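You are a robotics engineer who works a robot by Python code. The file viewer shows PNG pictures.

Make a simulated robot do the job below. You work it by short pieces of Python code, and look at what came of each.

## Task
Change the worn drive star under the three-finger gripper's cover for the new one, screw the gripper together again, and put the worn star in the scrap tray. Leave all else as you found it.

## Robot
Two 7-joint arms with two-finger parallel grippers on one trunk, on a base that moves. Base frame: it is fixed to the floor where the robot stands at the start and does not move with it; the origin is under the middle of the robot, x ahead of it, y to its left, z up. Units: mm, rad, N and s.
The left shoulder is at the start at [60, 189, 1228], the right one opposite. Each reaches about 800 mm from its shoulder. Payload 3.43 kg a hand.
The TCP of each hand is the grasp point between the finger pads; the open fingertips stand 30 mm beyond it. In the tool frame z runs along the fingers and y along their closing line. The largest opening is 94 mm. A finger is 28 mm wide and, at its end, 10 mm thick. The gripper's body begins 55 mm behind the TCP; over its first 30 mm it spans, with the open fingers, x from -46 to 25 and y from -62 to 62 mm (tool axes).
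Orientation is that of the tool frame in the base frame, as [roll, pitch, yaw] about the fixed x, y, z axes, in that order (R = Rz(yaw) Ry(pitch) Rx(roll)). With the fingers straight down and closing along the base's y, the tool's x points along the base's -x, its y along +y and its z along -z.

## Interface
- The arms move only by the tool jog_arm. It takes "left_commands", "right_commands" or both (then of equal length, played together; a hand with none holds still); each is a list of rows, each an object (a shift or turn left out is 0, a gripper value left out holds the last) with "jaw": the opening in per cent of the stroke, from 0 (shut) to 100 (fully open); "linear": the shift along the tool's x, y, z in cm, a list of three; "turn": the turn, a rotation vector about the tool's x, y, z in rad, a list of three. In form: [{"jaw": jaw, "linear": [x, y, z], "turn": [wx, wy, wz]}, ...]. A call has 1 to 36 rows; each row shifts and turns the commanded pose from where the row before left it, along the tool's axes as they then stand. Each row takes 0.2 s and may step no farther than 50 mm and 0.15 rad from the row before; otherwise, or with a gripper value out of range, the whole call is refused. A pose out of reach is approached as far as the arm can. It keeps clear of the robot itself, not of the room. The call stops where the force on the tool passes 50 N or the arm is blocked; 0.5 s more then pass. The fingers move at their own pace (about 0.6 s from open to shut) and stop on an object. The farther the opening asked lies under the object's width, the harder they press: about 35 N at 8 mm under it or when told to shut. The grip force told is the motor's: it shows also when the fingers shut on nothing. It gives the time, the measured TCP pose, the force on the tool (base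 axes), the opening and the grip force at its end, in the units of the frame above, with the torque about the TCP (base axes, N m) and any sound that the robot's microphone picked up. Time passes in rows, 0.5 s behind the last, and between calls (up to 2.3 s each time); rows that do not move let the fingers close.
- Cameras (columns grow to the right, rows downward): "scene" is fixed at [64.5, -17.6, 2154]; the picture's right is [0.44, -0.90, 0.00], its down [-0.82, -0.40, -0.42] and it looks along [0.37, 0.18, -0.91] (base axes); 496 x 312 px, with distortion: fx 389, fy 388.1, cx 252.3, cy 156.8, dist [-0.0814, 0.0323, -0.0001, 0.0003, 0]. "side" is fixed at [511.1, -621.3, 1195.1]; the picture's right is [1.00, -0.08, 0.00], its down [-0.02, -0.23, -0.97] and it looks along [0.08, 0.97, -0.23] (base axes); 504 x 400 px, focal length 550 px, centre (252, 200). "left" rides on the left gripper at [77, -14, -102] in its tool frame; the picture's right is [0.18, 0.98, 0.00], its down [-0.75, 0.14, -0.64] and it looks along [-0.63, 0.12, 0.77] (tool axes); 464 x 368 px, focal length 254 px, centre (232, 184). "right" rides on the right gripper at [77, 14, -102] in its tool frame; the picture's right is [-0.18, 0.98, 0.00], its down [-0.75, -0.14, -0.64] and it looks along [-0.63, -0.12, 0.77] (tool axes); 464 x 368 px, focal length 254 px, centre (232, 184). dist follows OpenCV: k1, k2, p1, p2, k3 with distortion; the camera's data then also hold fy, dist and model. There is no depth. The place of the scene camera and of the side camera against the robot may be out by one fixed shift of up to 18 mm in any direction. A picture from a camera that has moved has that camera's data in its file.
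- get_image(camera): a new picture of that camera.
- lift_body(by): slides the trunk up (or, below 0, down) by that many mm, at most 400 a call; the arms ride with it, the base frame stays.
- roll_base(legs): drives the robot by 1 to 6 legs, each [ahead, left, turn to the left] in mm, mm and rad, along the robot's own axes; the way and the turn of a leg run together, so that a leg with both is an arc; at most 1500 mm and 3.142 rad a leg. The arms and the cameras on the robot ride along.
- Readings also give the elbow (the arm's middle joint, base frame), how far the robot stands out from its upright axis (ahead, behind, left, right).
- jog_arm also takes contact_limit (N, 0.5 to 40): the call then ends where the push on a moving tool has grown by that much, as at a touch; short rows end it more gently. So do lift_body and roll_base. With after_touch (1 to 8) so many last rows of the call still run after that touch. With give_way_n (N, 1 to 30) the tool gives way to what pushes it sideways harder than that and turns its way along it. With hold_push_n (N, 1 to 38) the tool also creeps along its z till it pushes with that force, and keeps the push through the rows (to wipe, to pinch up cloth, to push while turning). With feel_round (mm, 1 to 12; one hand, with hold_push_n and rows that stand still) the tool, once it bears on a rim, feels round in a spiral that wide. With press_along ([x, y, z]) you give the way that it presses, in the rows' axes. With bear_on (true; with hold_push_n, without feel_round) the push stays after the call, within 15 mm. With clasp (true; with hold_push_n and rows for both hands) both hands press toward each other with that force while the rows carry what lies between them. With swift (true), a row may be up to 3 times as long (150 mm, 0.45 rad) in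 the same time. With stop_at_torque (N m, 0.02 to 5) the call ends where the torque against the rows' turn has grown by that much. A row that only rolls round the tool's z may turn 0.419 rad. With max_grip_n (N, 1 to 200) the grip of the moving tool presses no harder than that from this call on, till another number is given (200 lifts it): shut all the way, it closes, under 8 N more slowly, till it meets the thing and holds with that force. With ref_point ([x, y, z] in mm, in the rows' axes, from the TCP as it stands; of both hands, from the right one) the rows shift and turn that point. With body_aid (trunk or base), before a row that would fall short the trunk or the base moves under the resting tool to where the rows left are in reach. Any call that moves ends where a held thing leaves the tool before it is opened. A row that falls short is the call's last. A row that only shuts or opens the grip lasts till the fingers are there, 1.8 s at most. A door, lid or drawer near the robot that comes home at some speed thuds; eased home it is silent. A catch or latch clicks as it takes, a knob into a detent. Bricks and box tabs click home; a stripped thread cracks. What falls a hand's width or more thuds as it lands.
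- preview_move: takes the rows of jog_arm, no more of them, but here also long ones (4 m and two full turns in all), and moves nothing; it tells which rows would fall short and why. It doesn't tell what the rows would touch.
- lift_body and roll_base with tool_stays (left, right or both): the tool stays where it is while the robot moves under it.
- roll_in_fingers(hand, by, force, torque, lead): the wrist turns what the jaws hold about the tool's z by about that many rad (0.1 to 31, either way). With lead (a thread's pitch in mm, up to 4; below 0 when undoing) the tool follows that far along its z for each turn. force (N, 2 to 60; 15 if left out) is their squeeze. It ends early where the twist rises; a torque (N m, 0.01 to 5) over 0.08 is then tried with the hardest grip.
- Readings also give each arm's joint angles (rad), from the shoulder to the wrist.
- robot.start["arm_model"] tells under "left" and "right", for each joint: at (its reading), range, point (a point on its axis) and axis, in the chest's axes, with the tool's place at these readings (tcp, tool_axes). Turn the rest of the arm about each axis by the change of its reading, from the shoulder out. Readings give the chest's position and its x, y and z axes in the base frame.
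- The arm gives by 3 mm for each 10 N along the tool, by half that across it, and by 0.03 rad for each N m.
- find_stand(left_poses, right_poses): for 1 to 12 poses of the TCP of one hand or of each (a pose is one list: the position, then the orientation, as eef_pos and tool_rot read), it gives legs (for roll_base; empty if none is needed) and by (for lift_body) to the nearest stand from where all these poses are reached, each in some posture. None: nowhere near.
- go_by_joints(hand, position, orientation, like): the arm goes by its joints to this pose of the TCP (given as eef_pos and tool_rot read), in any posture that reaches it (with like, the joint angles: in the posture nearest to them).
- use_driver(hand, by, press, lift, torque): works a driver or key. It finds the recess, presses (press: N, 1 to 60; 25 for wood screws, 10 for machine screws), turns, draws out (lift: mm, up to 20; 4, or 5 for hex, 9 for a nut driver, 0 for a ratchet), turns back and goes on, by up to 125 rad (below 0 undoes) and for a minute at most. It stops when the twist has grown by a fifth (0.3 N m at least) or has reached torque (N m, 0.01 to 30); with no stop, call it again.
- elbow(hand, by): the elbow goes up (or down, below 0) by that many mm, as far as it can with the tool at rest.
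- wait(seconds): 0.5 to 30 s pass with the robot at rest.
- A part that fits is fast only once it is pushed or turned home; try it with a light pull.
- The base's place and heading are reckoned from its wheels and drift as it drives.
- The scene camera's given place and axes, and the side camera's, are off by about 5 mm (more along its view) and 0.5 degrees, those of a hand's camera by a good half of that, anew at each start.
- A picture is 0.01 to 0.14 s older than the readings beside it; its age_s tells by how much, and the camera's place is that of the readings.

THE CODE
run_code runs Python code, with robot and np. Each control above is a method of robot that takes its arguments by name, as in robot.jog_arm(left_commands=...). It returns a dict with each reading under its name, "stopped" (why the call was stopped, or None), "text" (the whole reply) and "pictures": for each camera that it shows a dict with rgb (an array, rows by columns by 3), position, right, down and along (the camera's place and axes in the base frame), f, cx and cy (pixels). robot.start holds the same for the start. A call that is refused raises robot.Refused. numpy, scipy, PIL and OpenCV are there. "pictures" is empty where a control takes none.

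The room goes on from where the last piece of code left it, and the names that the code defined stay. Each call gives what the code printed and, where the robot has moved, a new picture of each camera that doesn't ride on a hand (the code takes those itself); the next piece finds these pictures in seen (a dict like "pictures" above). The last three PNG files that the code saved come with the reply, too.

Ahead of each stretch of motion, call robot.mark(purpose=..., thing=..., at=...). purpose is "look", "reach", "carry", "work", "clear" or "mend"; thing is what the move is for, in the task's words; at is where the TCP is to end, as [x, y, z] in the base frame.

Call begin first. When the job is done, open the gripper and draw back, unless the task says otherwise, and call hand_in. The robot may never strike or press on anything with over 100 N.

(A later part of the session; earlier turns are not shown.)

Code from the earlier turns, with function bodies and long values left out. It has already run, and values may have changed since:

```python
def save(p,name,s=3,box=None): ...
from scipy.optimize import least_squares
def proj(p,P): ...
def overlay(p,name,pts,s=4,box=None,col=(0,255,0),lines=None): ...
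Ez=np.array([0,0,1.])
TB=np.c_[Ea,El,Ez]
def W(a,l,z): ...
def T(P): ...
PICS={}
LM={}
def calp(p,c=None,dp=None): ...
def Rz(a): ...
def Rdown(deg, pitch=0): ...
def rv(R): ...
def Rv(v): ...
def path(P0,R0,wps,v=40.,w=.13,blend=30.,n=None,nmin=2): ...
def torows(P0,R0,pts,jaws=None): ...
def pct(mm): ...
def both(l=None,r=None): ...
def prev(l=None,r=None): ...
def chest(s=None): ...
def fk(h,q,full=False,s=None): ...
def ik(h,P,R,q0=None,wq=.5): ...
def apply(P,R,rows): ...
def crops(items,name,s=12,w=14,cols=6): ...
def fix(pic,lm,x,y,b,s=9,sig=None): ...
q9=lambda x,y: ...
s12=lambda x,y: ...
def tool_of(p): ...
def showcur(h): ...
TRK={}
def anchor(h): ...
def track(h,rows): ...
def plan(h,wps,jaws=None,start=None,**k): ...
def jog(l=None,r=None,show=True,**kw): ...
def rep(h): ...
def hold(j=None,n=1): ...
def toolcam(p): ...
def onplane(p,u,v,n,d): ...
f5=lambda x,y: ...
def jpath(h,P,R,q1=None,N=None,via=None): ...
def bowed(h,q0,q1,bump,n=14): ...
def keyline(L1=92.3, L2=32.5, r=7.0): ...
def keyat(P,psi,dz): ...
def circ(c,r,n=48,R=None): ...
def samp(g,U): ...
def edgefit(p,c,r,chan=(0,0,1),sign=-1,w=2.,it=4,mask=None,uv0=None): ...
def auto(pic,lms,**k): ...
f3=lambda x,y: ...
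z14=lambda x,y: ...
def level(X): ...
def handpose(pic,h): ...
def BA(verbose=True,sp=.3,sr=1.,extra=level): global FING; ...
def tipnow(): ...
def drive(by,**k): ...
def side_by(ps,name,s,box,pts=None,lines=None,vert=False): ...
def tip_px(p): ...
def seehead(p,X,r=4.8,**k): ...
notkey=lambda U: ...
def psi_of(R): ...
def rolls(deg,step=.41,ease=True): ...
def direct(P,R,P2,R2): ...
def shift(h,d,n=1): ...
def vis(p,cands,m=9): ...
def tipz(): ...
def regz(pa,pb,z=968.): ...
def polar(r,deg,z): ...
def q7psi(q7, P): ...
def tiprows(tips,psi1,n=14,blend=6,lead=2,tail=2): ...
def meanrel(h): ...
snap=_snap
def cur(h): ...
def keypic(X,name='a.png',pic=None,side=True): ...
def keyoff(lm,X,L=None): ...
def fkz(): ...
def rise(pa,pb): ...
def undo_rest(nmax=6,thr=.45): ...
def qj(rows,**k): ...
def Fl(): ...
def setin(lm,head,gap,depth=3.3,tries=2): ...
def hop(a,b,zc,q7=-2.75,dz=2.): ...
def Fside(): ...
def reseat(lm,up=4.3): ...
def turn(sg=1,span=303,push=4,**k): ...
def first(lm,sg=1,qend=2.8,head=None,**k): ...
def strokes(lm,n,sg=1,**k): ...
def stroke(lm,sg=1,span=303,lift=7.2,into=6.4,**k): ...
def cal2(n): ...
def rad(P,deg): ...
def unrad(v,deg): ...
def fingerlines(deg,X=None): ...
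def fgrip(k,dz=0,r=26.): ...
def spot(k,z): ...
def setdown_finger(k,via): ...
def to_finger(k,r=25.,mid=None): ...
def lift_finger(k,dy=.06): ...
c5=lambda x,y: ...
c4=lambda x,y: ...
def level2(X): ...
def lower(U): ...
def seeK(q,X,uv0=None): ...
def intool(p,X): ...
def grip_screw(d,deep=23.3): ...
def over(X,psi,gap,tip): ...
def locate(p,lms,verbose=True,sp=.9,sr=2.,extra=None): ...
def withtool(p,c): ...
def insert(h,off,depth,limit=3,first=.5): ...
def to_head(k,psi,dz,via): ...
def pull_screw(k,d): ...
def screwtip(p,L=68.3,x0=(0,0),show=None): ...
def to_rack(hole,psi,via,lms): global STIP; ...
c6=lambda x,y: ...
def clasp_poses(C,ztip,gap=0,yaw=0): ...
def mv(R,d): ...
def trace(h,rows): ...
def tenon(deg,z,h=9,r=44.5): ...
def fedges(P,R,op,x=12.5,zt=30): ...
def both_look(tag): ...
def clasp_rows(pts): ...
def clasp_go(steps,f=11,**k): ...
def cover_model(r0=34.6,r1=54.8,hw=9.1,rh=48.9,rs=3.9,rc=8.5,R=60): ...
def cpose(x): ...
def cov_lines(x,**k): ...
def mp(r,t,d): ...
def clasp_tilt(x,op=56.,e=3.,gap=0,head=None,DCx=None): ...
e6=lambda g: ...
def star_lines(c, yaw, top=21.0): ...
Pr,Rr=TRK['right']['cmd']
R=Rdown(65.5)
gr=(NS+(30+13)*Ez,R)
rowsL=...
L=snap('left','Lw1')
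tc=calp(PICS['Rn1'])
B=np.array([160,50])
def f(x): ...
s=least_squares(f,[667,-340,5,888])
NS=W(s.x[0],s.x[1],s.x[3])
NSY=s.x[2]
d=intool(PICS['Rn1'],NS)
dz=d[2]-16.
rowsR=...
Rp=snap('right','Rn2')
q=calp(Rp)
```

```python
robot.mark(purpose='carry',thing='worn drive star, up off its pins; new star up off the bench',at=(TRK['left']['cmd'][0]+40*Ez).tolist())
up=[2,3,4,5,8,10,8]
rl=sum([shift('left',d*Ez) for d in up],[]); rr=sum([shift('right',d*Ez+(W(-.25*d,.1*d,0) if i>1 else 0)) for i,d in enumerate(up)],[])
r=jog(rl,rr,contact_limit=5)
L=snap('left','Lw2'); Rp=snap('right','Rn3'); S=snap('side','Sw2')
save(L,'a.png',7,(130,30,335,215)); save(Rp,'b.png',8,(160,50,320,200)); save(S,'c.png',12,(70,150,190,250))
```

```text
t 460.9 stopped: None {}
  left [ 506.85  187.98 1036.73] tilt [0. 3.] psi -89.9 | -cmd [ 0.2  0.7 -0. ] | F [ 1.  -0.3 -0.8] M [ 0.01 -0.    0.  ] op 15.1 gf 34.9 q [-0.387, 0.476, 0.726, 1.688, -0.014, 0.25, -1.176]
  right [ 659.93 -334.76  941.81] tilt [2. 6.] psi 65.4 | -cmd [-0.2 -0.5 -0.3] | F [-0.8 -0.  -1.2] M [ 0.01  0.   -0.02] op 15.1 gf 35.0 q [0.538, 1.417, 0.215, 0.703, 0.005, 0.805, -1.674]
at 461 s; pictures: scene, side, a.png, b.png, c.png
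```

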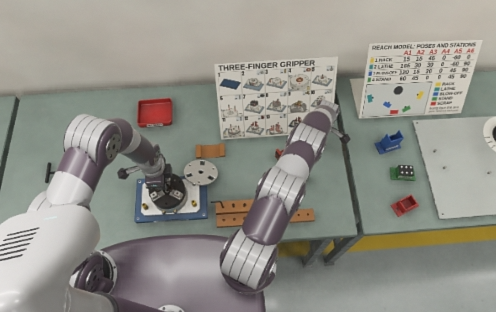

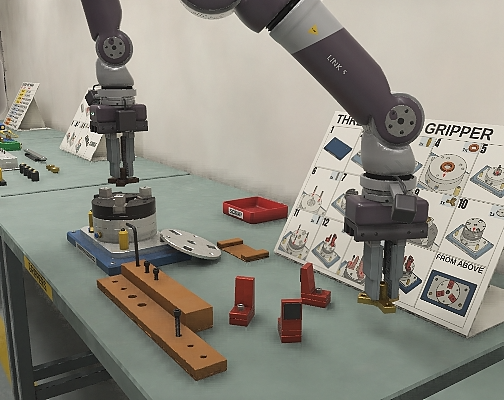

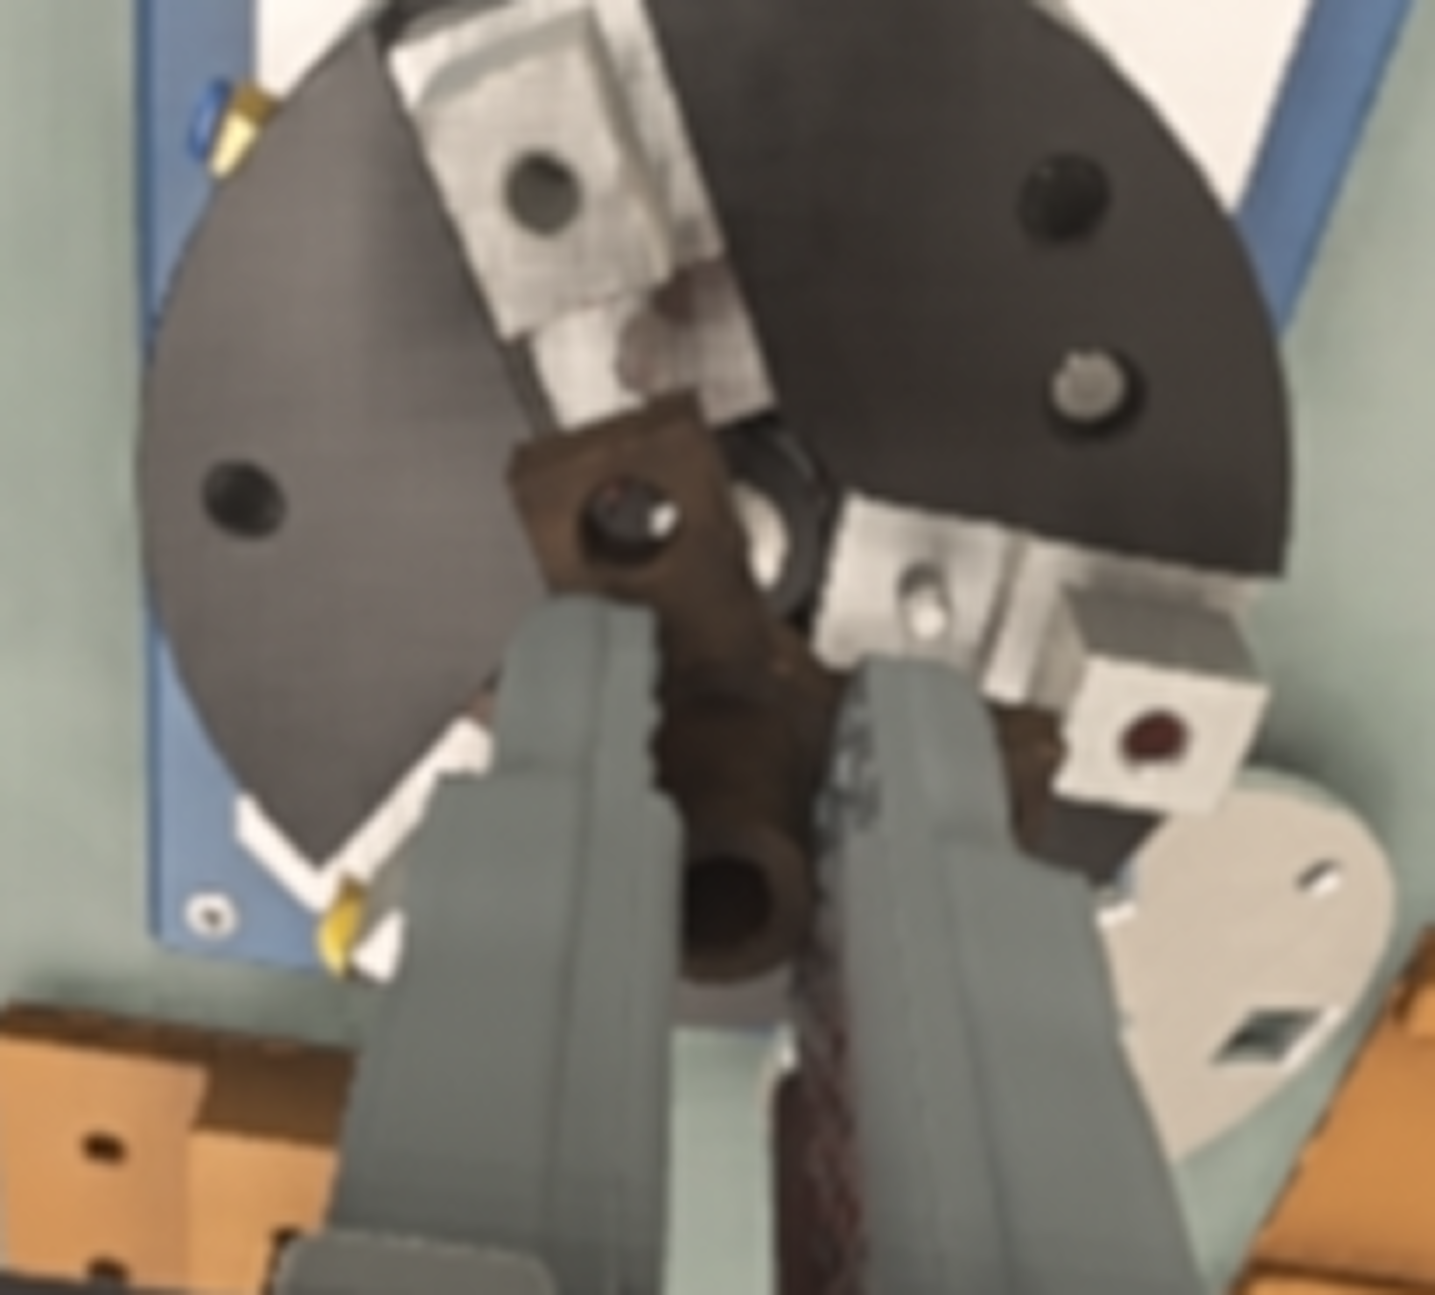

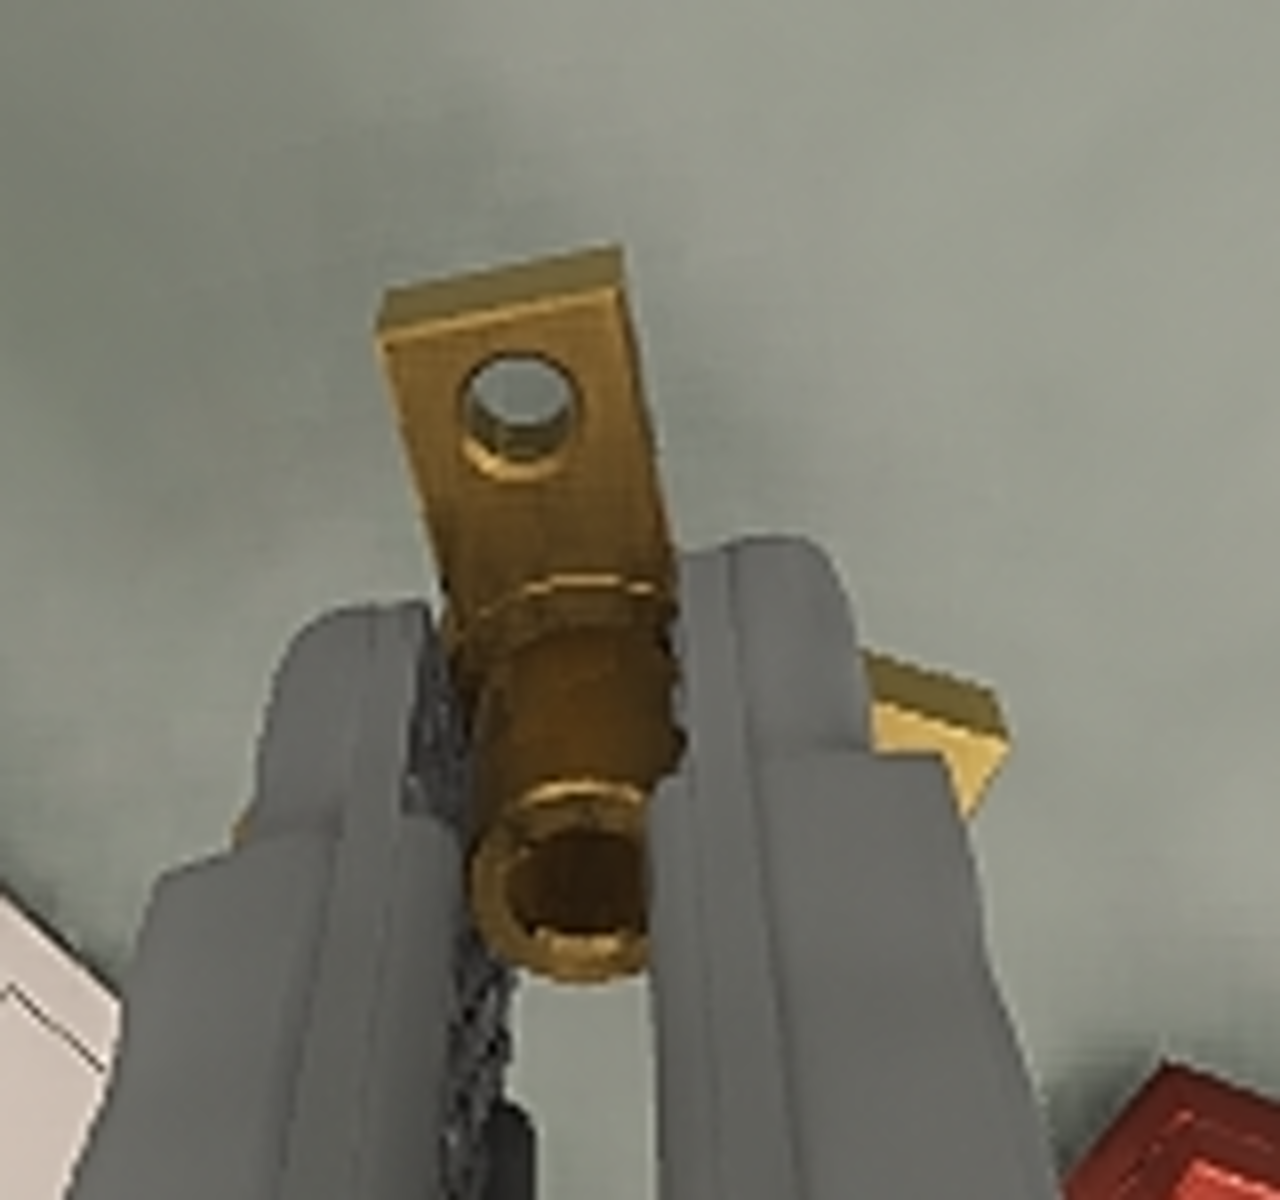

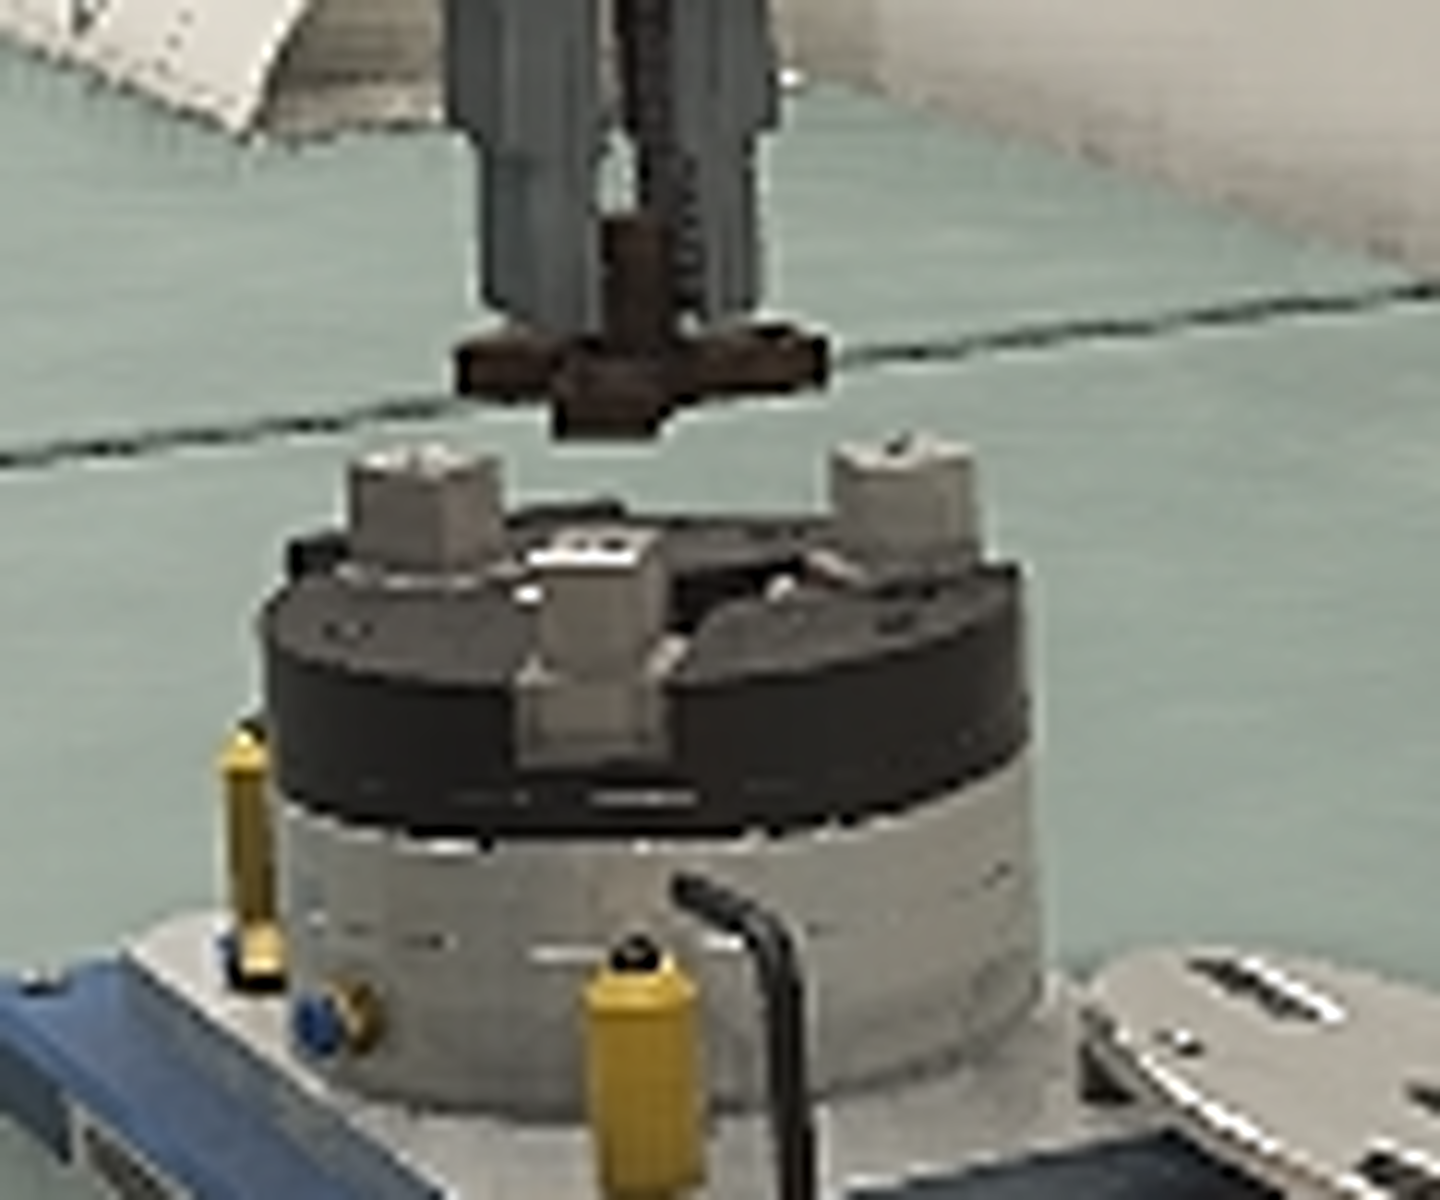

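```python
tc=toolcam(PICS['Rn3']); B=np.array([160,50])
def spt(x,r,t,d,dz=21.):  # star point in tool frame; x=(hub x,y,z,yaw)
    return np.array([x[0],x[1],x[2]+dz])+Rz(np.radians(x[3]+d))@[r,t,0]
def f(x):
    o=[proj(tc,spt(x,23,0,0))[0]-B-np.array((520,417))/8,proj(tc,spt(x,30,-8,0))[0]-B-np.array((378,340))/8,proj(tc,spt(x,30,8,0))[0]-B-np.array((622,288))/8,proj(tc,spt(x,30,-8,120))[0]-B-np.array((1008,745))/8,proj(tc,spt(x,0,0,0,0))[0]-B-np.array((586,884))/8]
    return np.r_[np.ravel(o),(x[2]-14)*.3]
s=least_squares(f,[0,0,15,0]); SX=s.x; print(SX.round(2),f(SX).round(1))
def star_tool_lines(x):
    out=[circ(x[:3],8),circ(x[:3],4.6)]
    for d in(0,120,240): out+= [np.array([spt(x,*p,d) for p in((8,-8),(30,-8),(30,8),(8,8))]),circ(spt(x,23,0,d),3.9)]
    return out+[np.array([spt(x,30,-8,0,28.2),spt(x,30,8,0,28.2)])]
overlay(tc,'b.png',None,8,(160,50,320,200),lines=star_tool_lines(SX))
Pl,Rl=TRK['left']['cmd']; Pr,Rr=TRK['right']['cmd']
WORN=W(650,340,888.2)
gl=(np.r_[WORN[:2],904.4+9],Rdown(-90))
R=Rdown(60+SX[3]); gr=(LM['hub']+38*Ez-R@SX[:3],R); print(T(gr[0]))
rowsL=plan('left',[(Pl+W(10,12,8),None),(gl[0]+W(-8,-8,125),None),gl],v=34,blend=50)
rowsR=plan('right',[(Pr+W(-45,40,105),None),(gr[0]+W(5,-30,16),R),gr],v=36,blend=50)
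print(len(rowsL),len(rowsR)); a,b=trace('left',rowsL+hold(None,len(rowsR)-len(rowsL))),trace('right',rowsR); print(np.c_[a,b].round(0)); _=prev(rowsL,rowsR)
```

```text
[-0.31 -0.4  14.16 -0.37] [ 0.1  0.2 -0.2 -0.3 -0.1  0.1 -0.   0.   0.2 -0.1  0. ]
[ 506.13  185.07 1032.44]
11 19
[[ 515.  198. 1043.  654. -329.  956.]
 [ 534.  218. 1044.  643. -319.  981.]
 [ 557.  242. 1043.  630. -307. 1011.]
 [ 579.  266. 1042.  617. -287. 1036.]
 [ 602.  290. 1040.  607. -256. 1047.]
 [ 624.  313. 1036.  598. -222. 1047.]
 [ 641.  330. 1014.  591. -188. 1047.]
 [ 646.  336.  982.  583. -154. 1048.]
 [ 648.  338.  949.  575. -121. 1048.]
 [ 649.  339.  925.  567.  -87. 1048.]
 [ 650.  340.  913.  559.  -53. 1048.]
 [ 650.  340.  913.  551.  -19. 1048.]
 [ 650.  340.  913.  544.   15. 1048.]
 [ 650.  340.  913.  536.   49. 1048.]
 [ 650.  340.  913.  528.   83. 1048.]
 [ 650.  340.  913.  520.  117. 1048.]
 [ 650.  340.  913.  512.  151. 1047.]
 [ 650.  340.  913.  508.  174. 1038.]
 [ 650.  340.  913.  506.  185. 1032.]]
11 19 every row is in reach
at 461 s; pictures: scene, side, b.png
```

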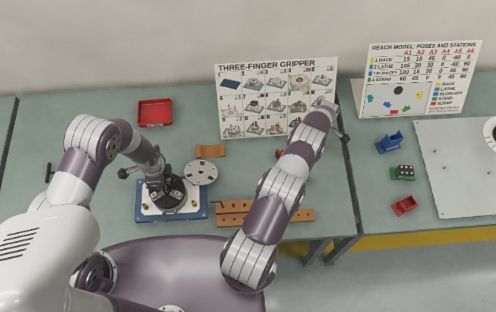

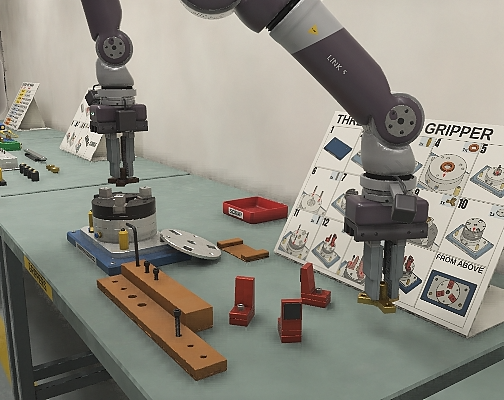

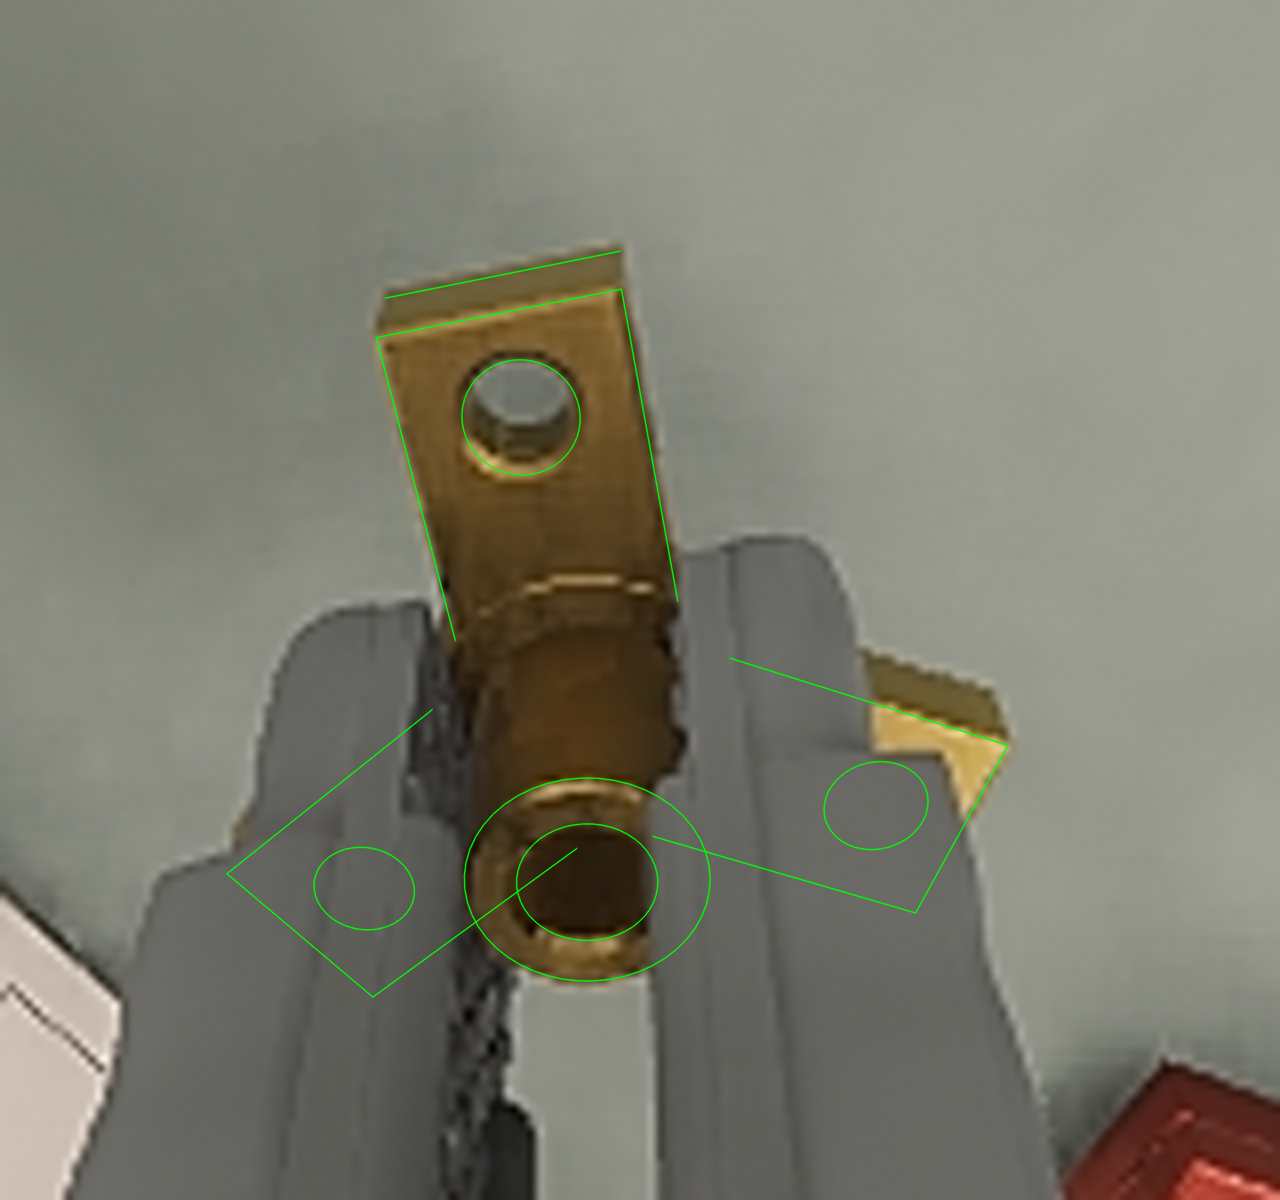

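```python
rowsR=plan('right',[(Pr+W(-45,40,112),None),(gr[0]+W(1,-8,26),R),gr],v=36,blend=50)
rowsL=plan('left',[(Pl+W(8,10,10),None),(gl[0]+W(-8,-8,128),None),gl],v=34,blend=50,n=len(rowsR)-3)
robot.mark(purpose='carry',thing='new drive star to its seat; worn star aside on the bench',at=(gr[0]-38*Ez).tolist())
r=jog(rowsL,rowsR)
L=snap('left','Lw3'); Rp=snap('right','Rn4')
q=calp(Rp)
uvR,_=edgefit(q,LM['hR'],3.0,(0,1,1),+1,w=2.5); uvF,_=edgefit(q,LM['hF'],3.0,(0,1,1),+1,w=2.5)
q=locate(Rp,[l for l in('p1','p2','p3','p4') if 9<proj(q,LM[l])[0][1]<200 and not 190<proj(q,LM[l])[0][0]<290],extra={'hR':uvR,'hF':uvF}); P,R=q['tool']
print('hub-seat',T(P+R@SX[:3]-LM['hub']).round(2),'psi',psi_of(R),(1000*T(R[:,2])[:2]).round(0))
overlay(q,'b.png',None,8,(140,30,335,200),lines=[circ(polar(23,d,959.3),2.3) for d in(0,120,240)]+[circ(polar(44.6,d,979.4),3) for d in(0,120,240)]+[circ(polar(48.9,d,962.4),3.5) for d in(60,180,300)]+[circ(polar(0,0,959.3),3.5)])
save(L,'a.png',2)
```

```text
t 465.9 stopped: None {}
  left [649.91 341.33 913.34] tilt [-0.  2.] psi -89.9 | -cmd [-0.1  1.1 -0. ] | F [-0.9  0.7 -1. ] M [ 0.06 -0.02  0.02] op 15.1 gf 35.1 q [0.052, 1.197, 0.478, 1.0, -0.005, 0.464, -1.623]
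  right [ 502.94  185.75 1030.77] tilt [ 1. -4.] psi 59.9 | -cmd [-2.7  0.6 -1.4] | F [-0.2  0.7 -1.5] M [ 0.    0.01 -0.03] op 15.1 gf 35.4 q [-0.682, 0.665, 0.62, 1.477, -0.01, 0.38, -0.342]
locate [-0.38 -1.75  0.77  3.75 -2.98 -1.01] res {'p2': 0.7, 'p4': 0.3, 'hR': 0.2, 'hF': 7.3}
hub-seat [-3.1   0.11 34.97] psi 59.91939645755788 [1. 1.]
at 466 s; pictures: scene, side, b.png, a.png
```

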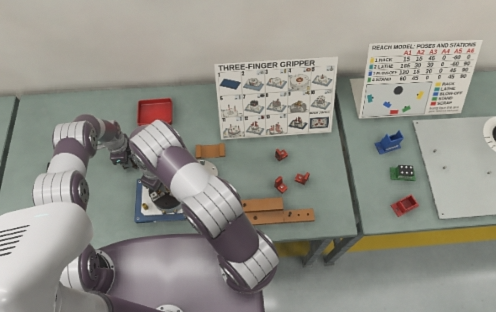

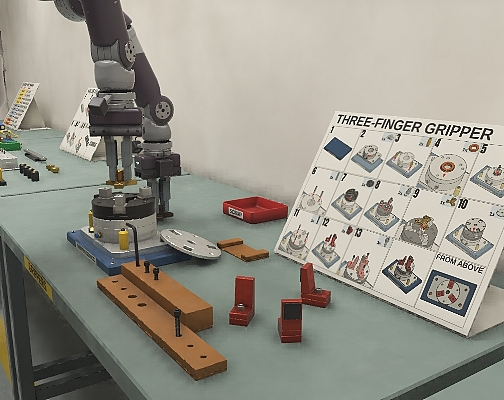

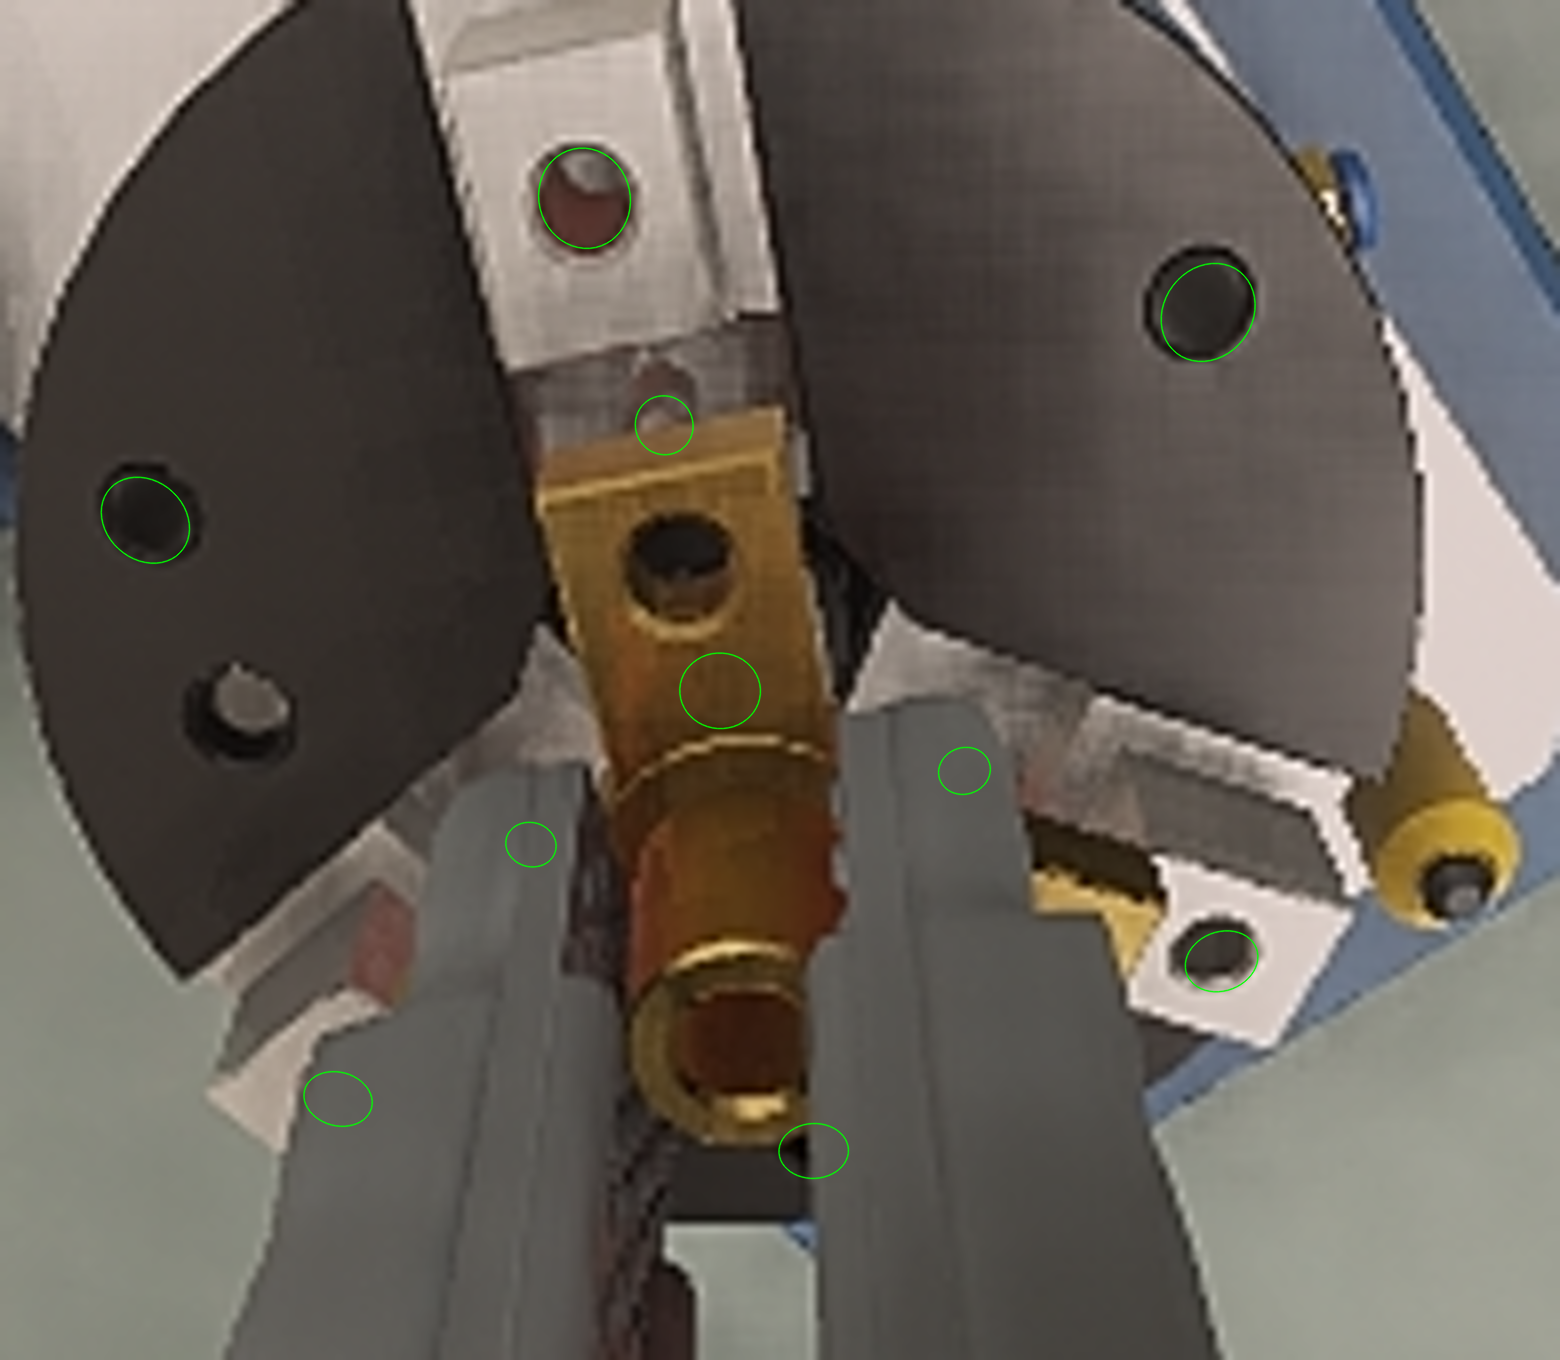

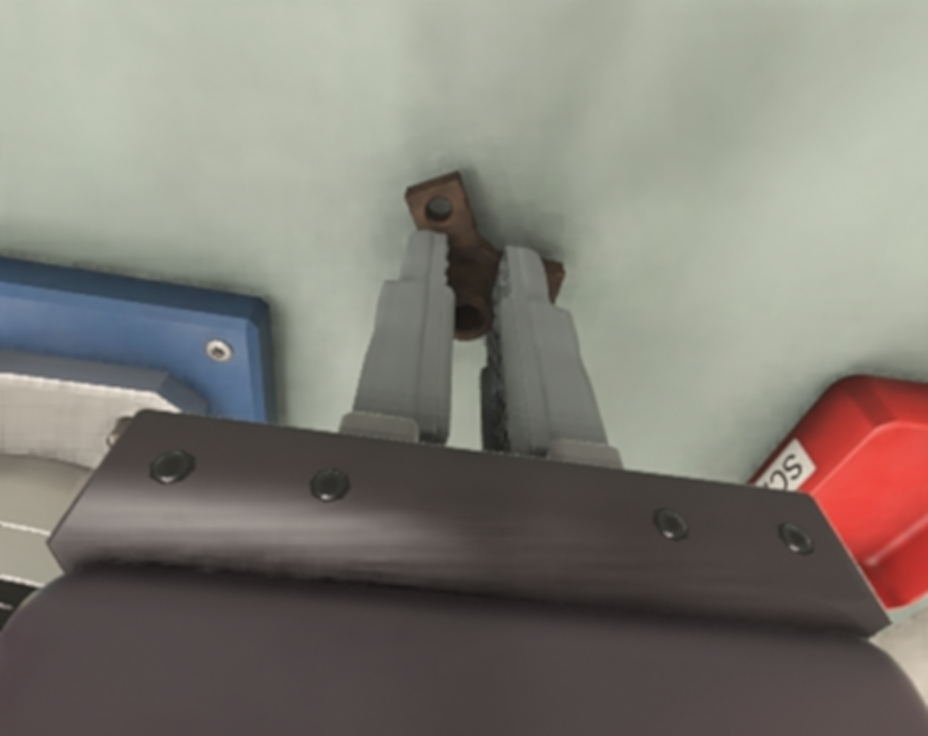

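```python
for k,d in(('kL',60),('kN',180),('kR',300)): LM[k]=polar(48.9,d,962.3)
def loc_open(p,use=('hR','hL','kN','kR'),ps=True):
    q=calp(p); ex={}
    for l in use:
        ex[l]=edgefit(q,LM[l],3.1,(0,1,1),+1,w=3.)[0] if l[0]=='h' else edgefit(q,LM[l],3.8,(1,1,1),+1,w=3.)[0]
    return locate(p,[l for l in('p1','p2','p3','p4') if ps and 9<proj(q,LM[l])[0][1]<190 and not 180<proj(q,LM[l])[0][0]<290 and 9<proj(q,LM[l])[0][0]<455],extra=ex)
q=loc_open(PICS['Rn4']); P,R=q['tool']; d=P+R@SX[:3]-LM['hub']; print('hub-seat',T(d).round(2),'psi',psi_of(R),(1000*T(R[:,2])[:2]).round(0))
rr=shift('right',np.r_[-.8*d[:2],-3])+shift('right',np.r_[-.2*d[:2],-7])+shift('right',(d[2]-13.5-10)*-Ez,2)
rl=shift('left',-8.2*Ez,4)
r=jog(rl,rr)
Rp=snap('right','Rn5'); q=loc_open(Rp); P,R=q['tool']; d=P+R@SX[:3]-LM['hub']; print('hub-seat',T(d).round(2),'psi',psi_of(R),(1000*T(R[:,2])[:2]).round(0))
overlay(q,'b.png',None,7,(120,30,345,200),lines=[circ(polar(23,d_,959.3),2.3) for d_ in(0,120,240)]+[circ(polar(44.6,d_,979.4),3) for d_ in(0,120,240)]+[circ(polar(48.9,d_,962.4),3.5) for d_ in(60,180,300)])
```

```text
locate [-0.   -0.77 -0.07  2.88 -2.49 -0.17] res {'p2': 0.6, 'p4': 0.3, 'hR': 0.8, 'hL': 0.3, 'kN': 0.4, 'kR': 0.5}
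hub-seat [-3.26  0.4  36.18] psi 59.93782386911377 [ 2. -0.]
t 467.1 stopped: None {}
  left [649.46 341.15 905.88] tilt [0. 2.] psi -89.9 | -cmd [-0.7  0.5  0.6] | F [ 0.4 -0.2 -1.3] M [-0.04 -0.03  0.03] op 15.1 gf 34.8 q [0.051, 1.22, 0.476, 0.984, -0.005, 0.457, -1.623]
  right [ 509.24  183.38 1009.01] tilt [ 0. -4.] psi 59.9 | -cmd [ 0.1 -1.2 -0.9] | F [-0.3 -0.2 -1.3] M [-0.03  0.02 -0.03] op 15.1 gf 34.7 q [-0.667, 0.735, 0.621, 1.426, -0.01, 0.358, -0.358]
locate [-1.13 -0.82 -0.07  3.93 -2.96  1.83] res {'p2': 0.6, 'p4': 0.5, 'hR': 0.7, 'hL': 0.4, 'kN': 0.7, 'kR': 0.7}
hub-seat [ 3.04 -2.06 14.5 ] psi 60.03189736961063 [3. 1.]
at 467 s; pictures: scene, side, b.png
```

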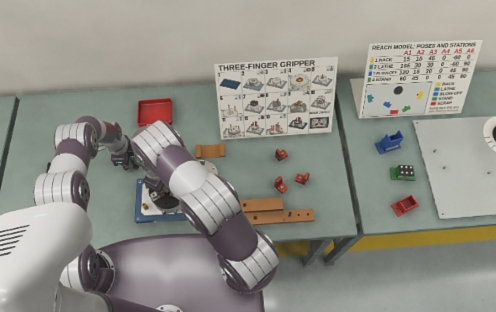

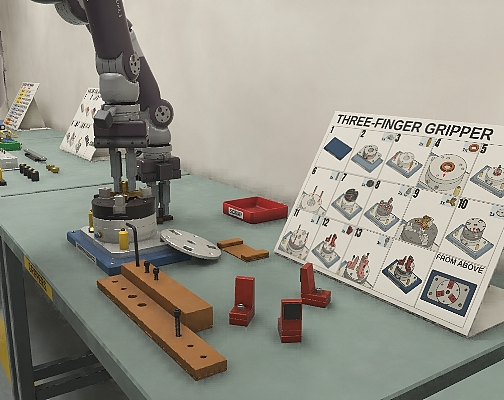

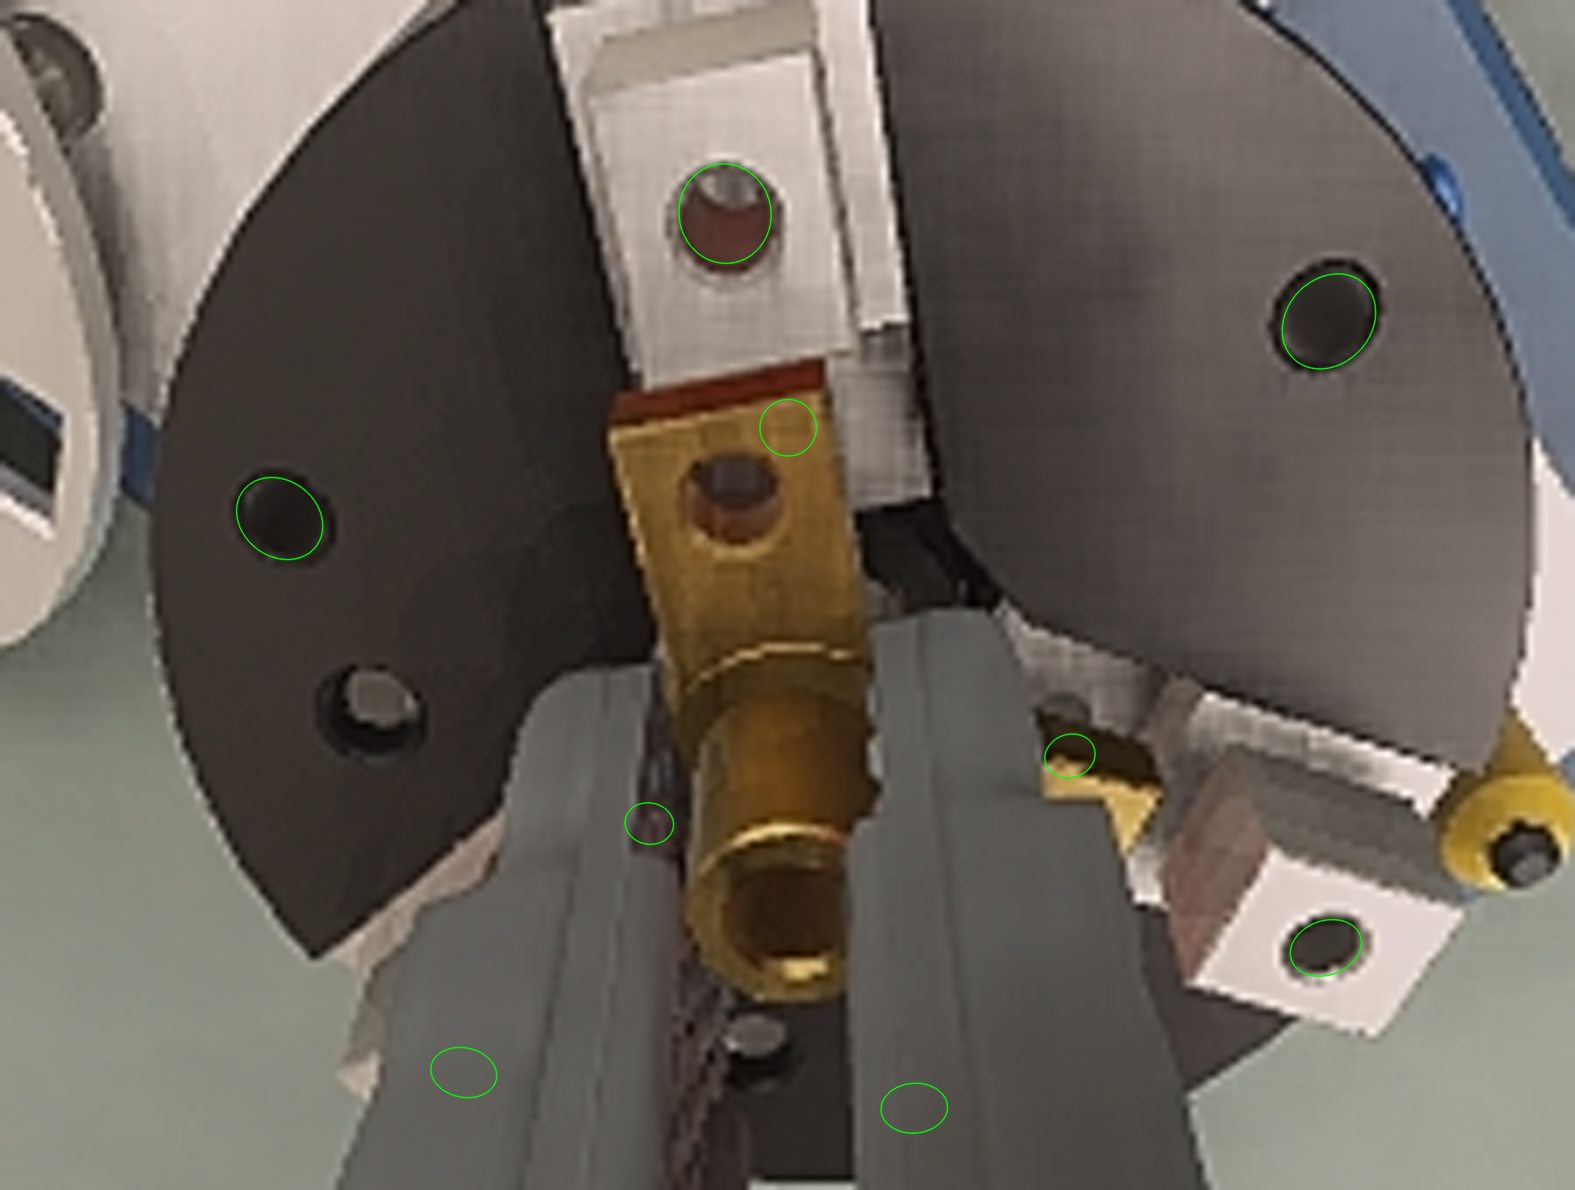

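```python
rr=shift('right',W(-2.9,1.6,-1.2),2)
rl=shift('left',-2.2*Ez,2)
r=jog(rl,rr)
Rp=snap('right','Rn6'); q=loc_open(Rp); P,R=q['tool']; d=P+R@SX[:3]-LM['hub']; print('hub-seat',T(d).round(2),'psi',psi_of(R),(1000*T(R[:,2])[:2]).round(0))
overlay(q,'b.png',None,7,(120,30,345,200),lines=[circ(polar(23,d_,959.3),2.3) for d_ in(0,120,240)]+[circ(polar(44.6,d_,979.4),3) for d_ in(0,120,240)]+[circ(polar(48.9,d_,962.4),3.5) for d_ in(60,180,300)])
```

```text
t 467.8 stopped: None {}
  left [650.11 340.56 903.99] tilt [0. 1.] psi -89.9 | -cmd [-0.  -0.4  0.7] | F [-1.  -0.7  3.2] M [ 0.04  0.07 -0.03] op 15.1 gf 35.4 q [0.051, 1.232, 0.471, 0.974, -0.007, 0.463, -1.621]
  right [ 506.16  184.38 1006.49] tilt [ 1. -5.] psi 59.8 | -cmd [-0.  -1.5 -1.7] | F [ 0.4 -0.5 -0.7] M [-0.01  0.04 -0.02] op 15.1 gf 35.3 q [-0.677, 0.74, 0.625, 1.424, -0.012, 0.351, -0.346]
locate [-0.07  2.02 -0.3  -1.37 -0.91 -5.19] res {'p2': 1.0, 'p4': 0.2, 'hR': 0.2, 'hL': 0.5, 'kN': 0.6, 'kR': 0.9}
hub-seat [-0.07 -0.44 12.66] psi 59.6176054598899 [-2. -4.]
at 468 s; pictures: scene, side, b.png
```

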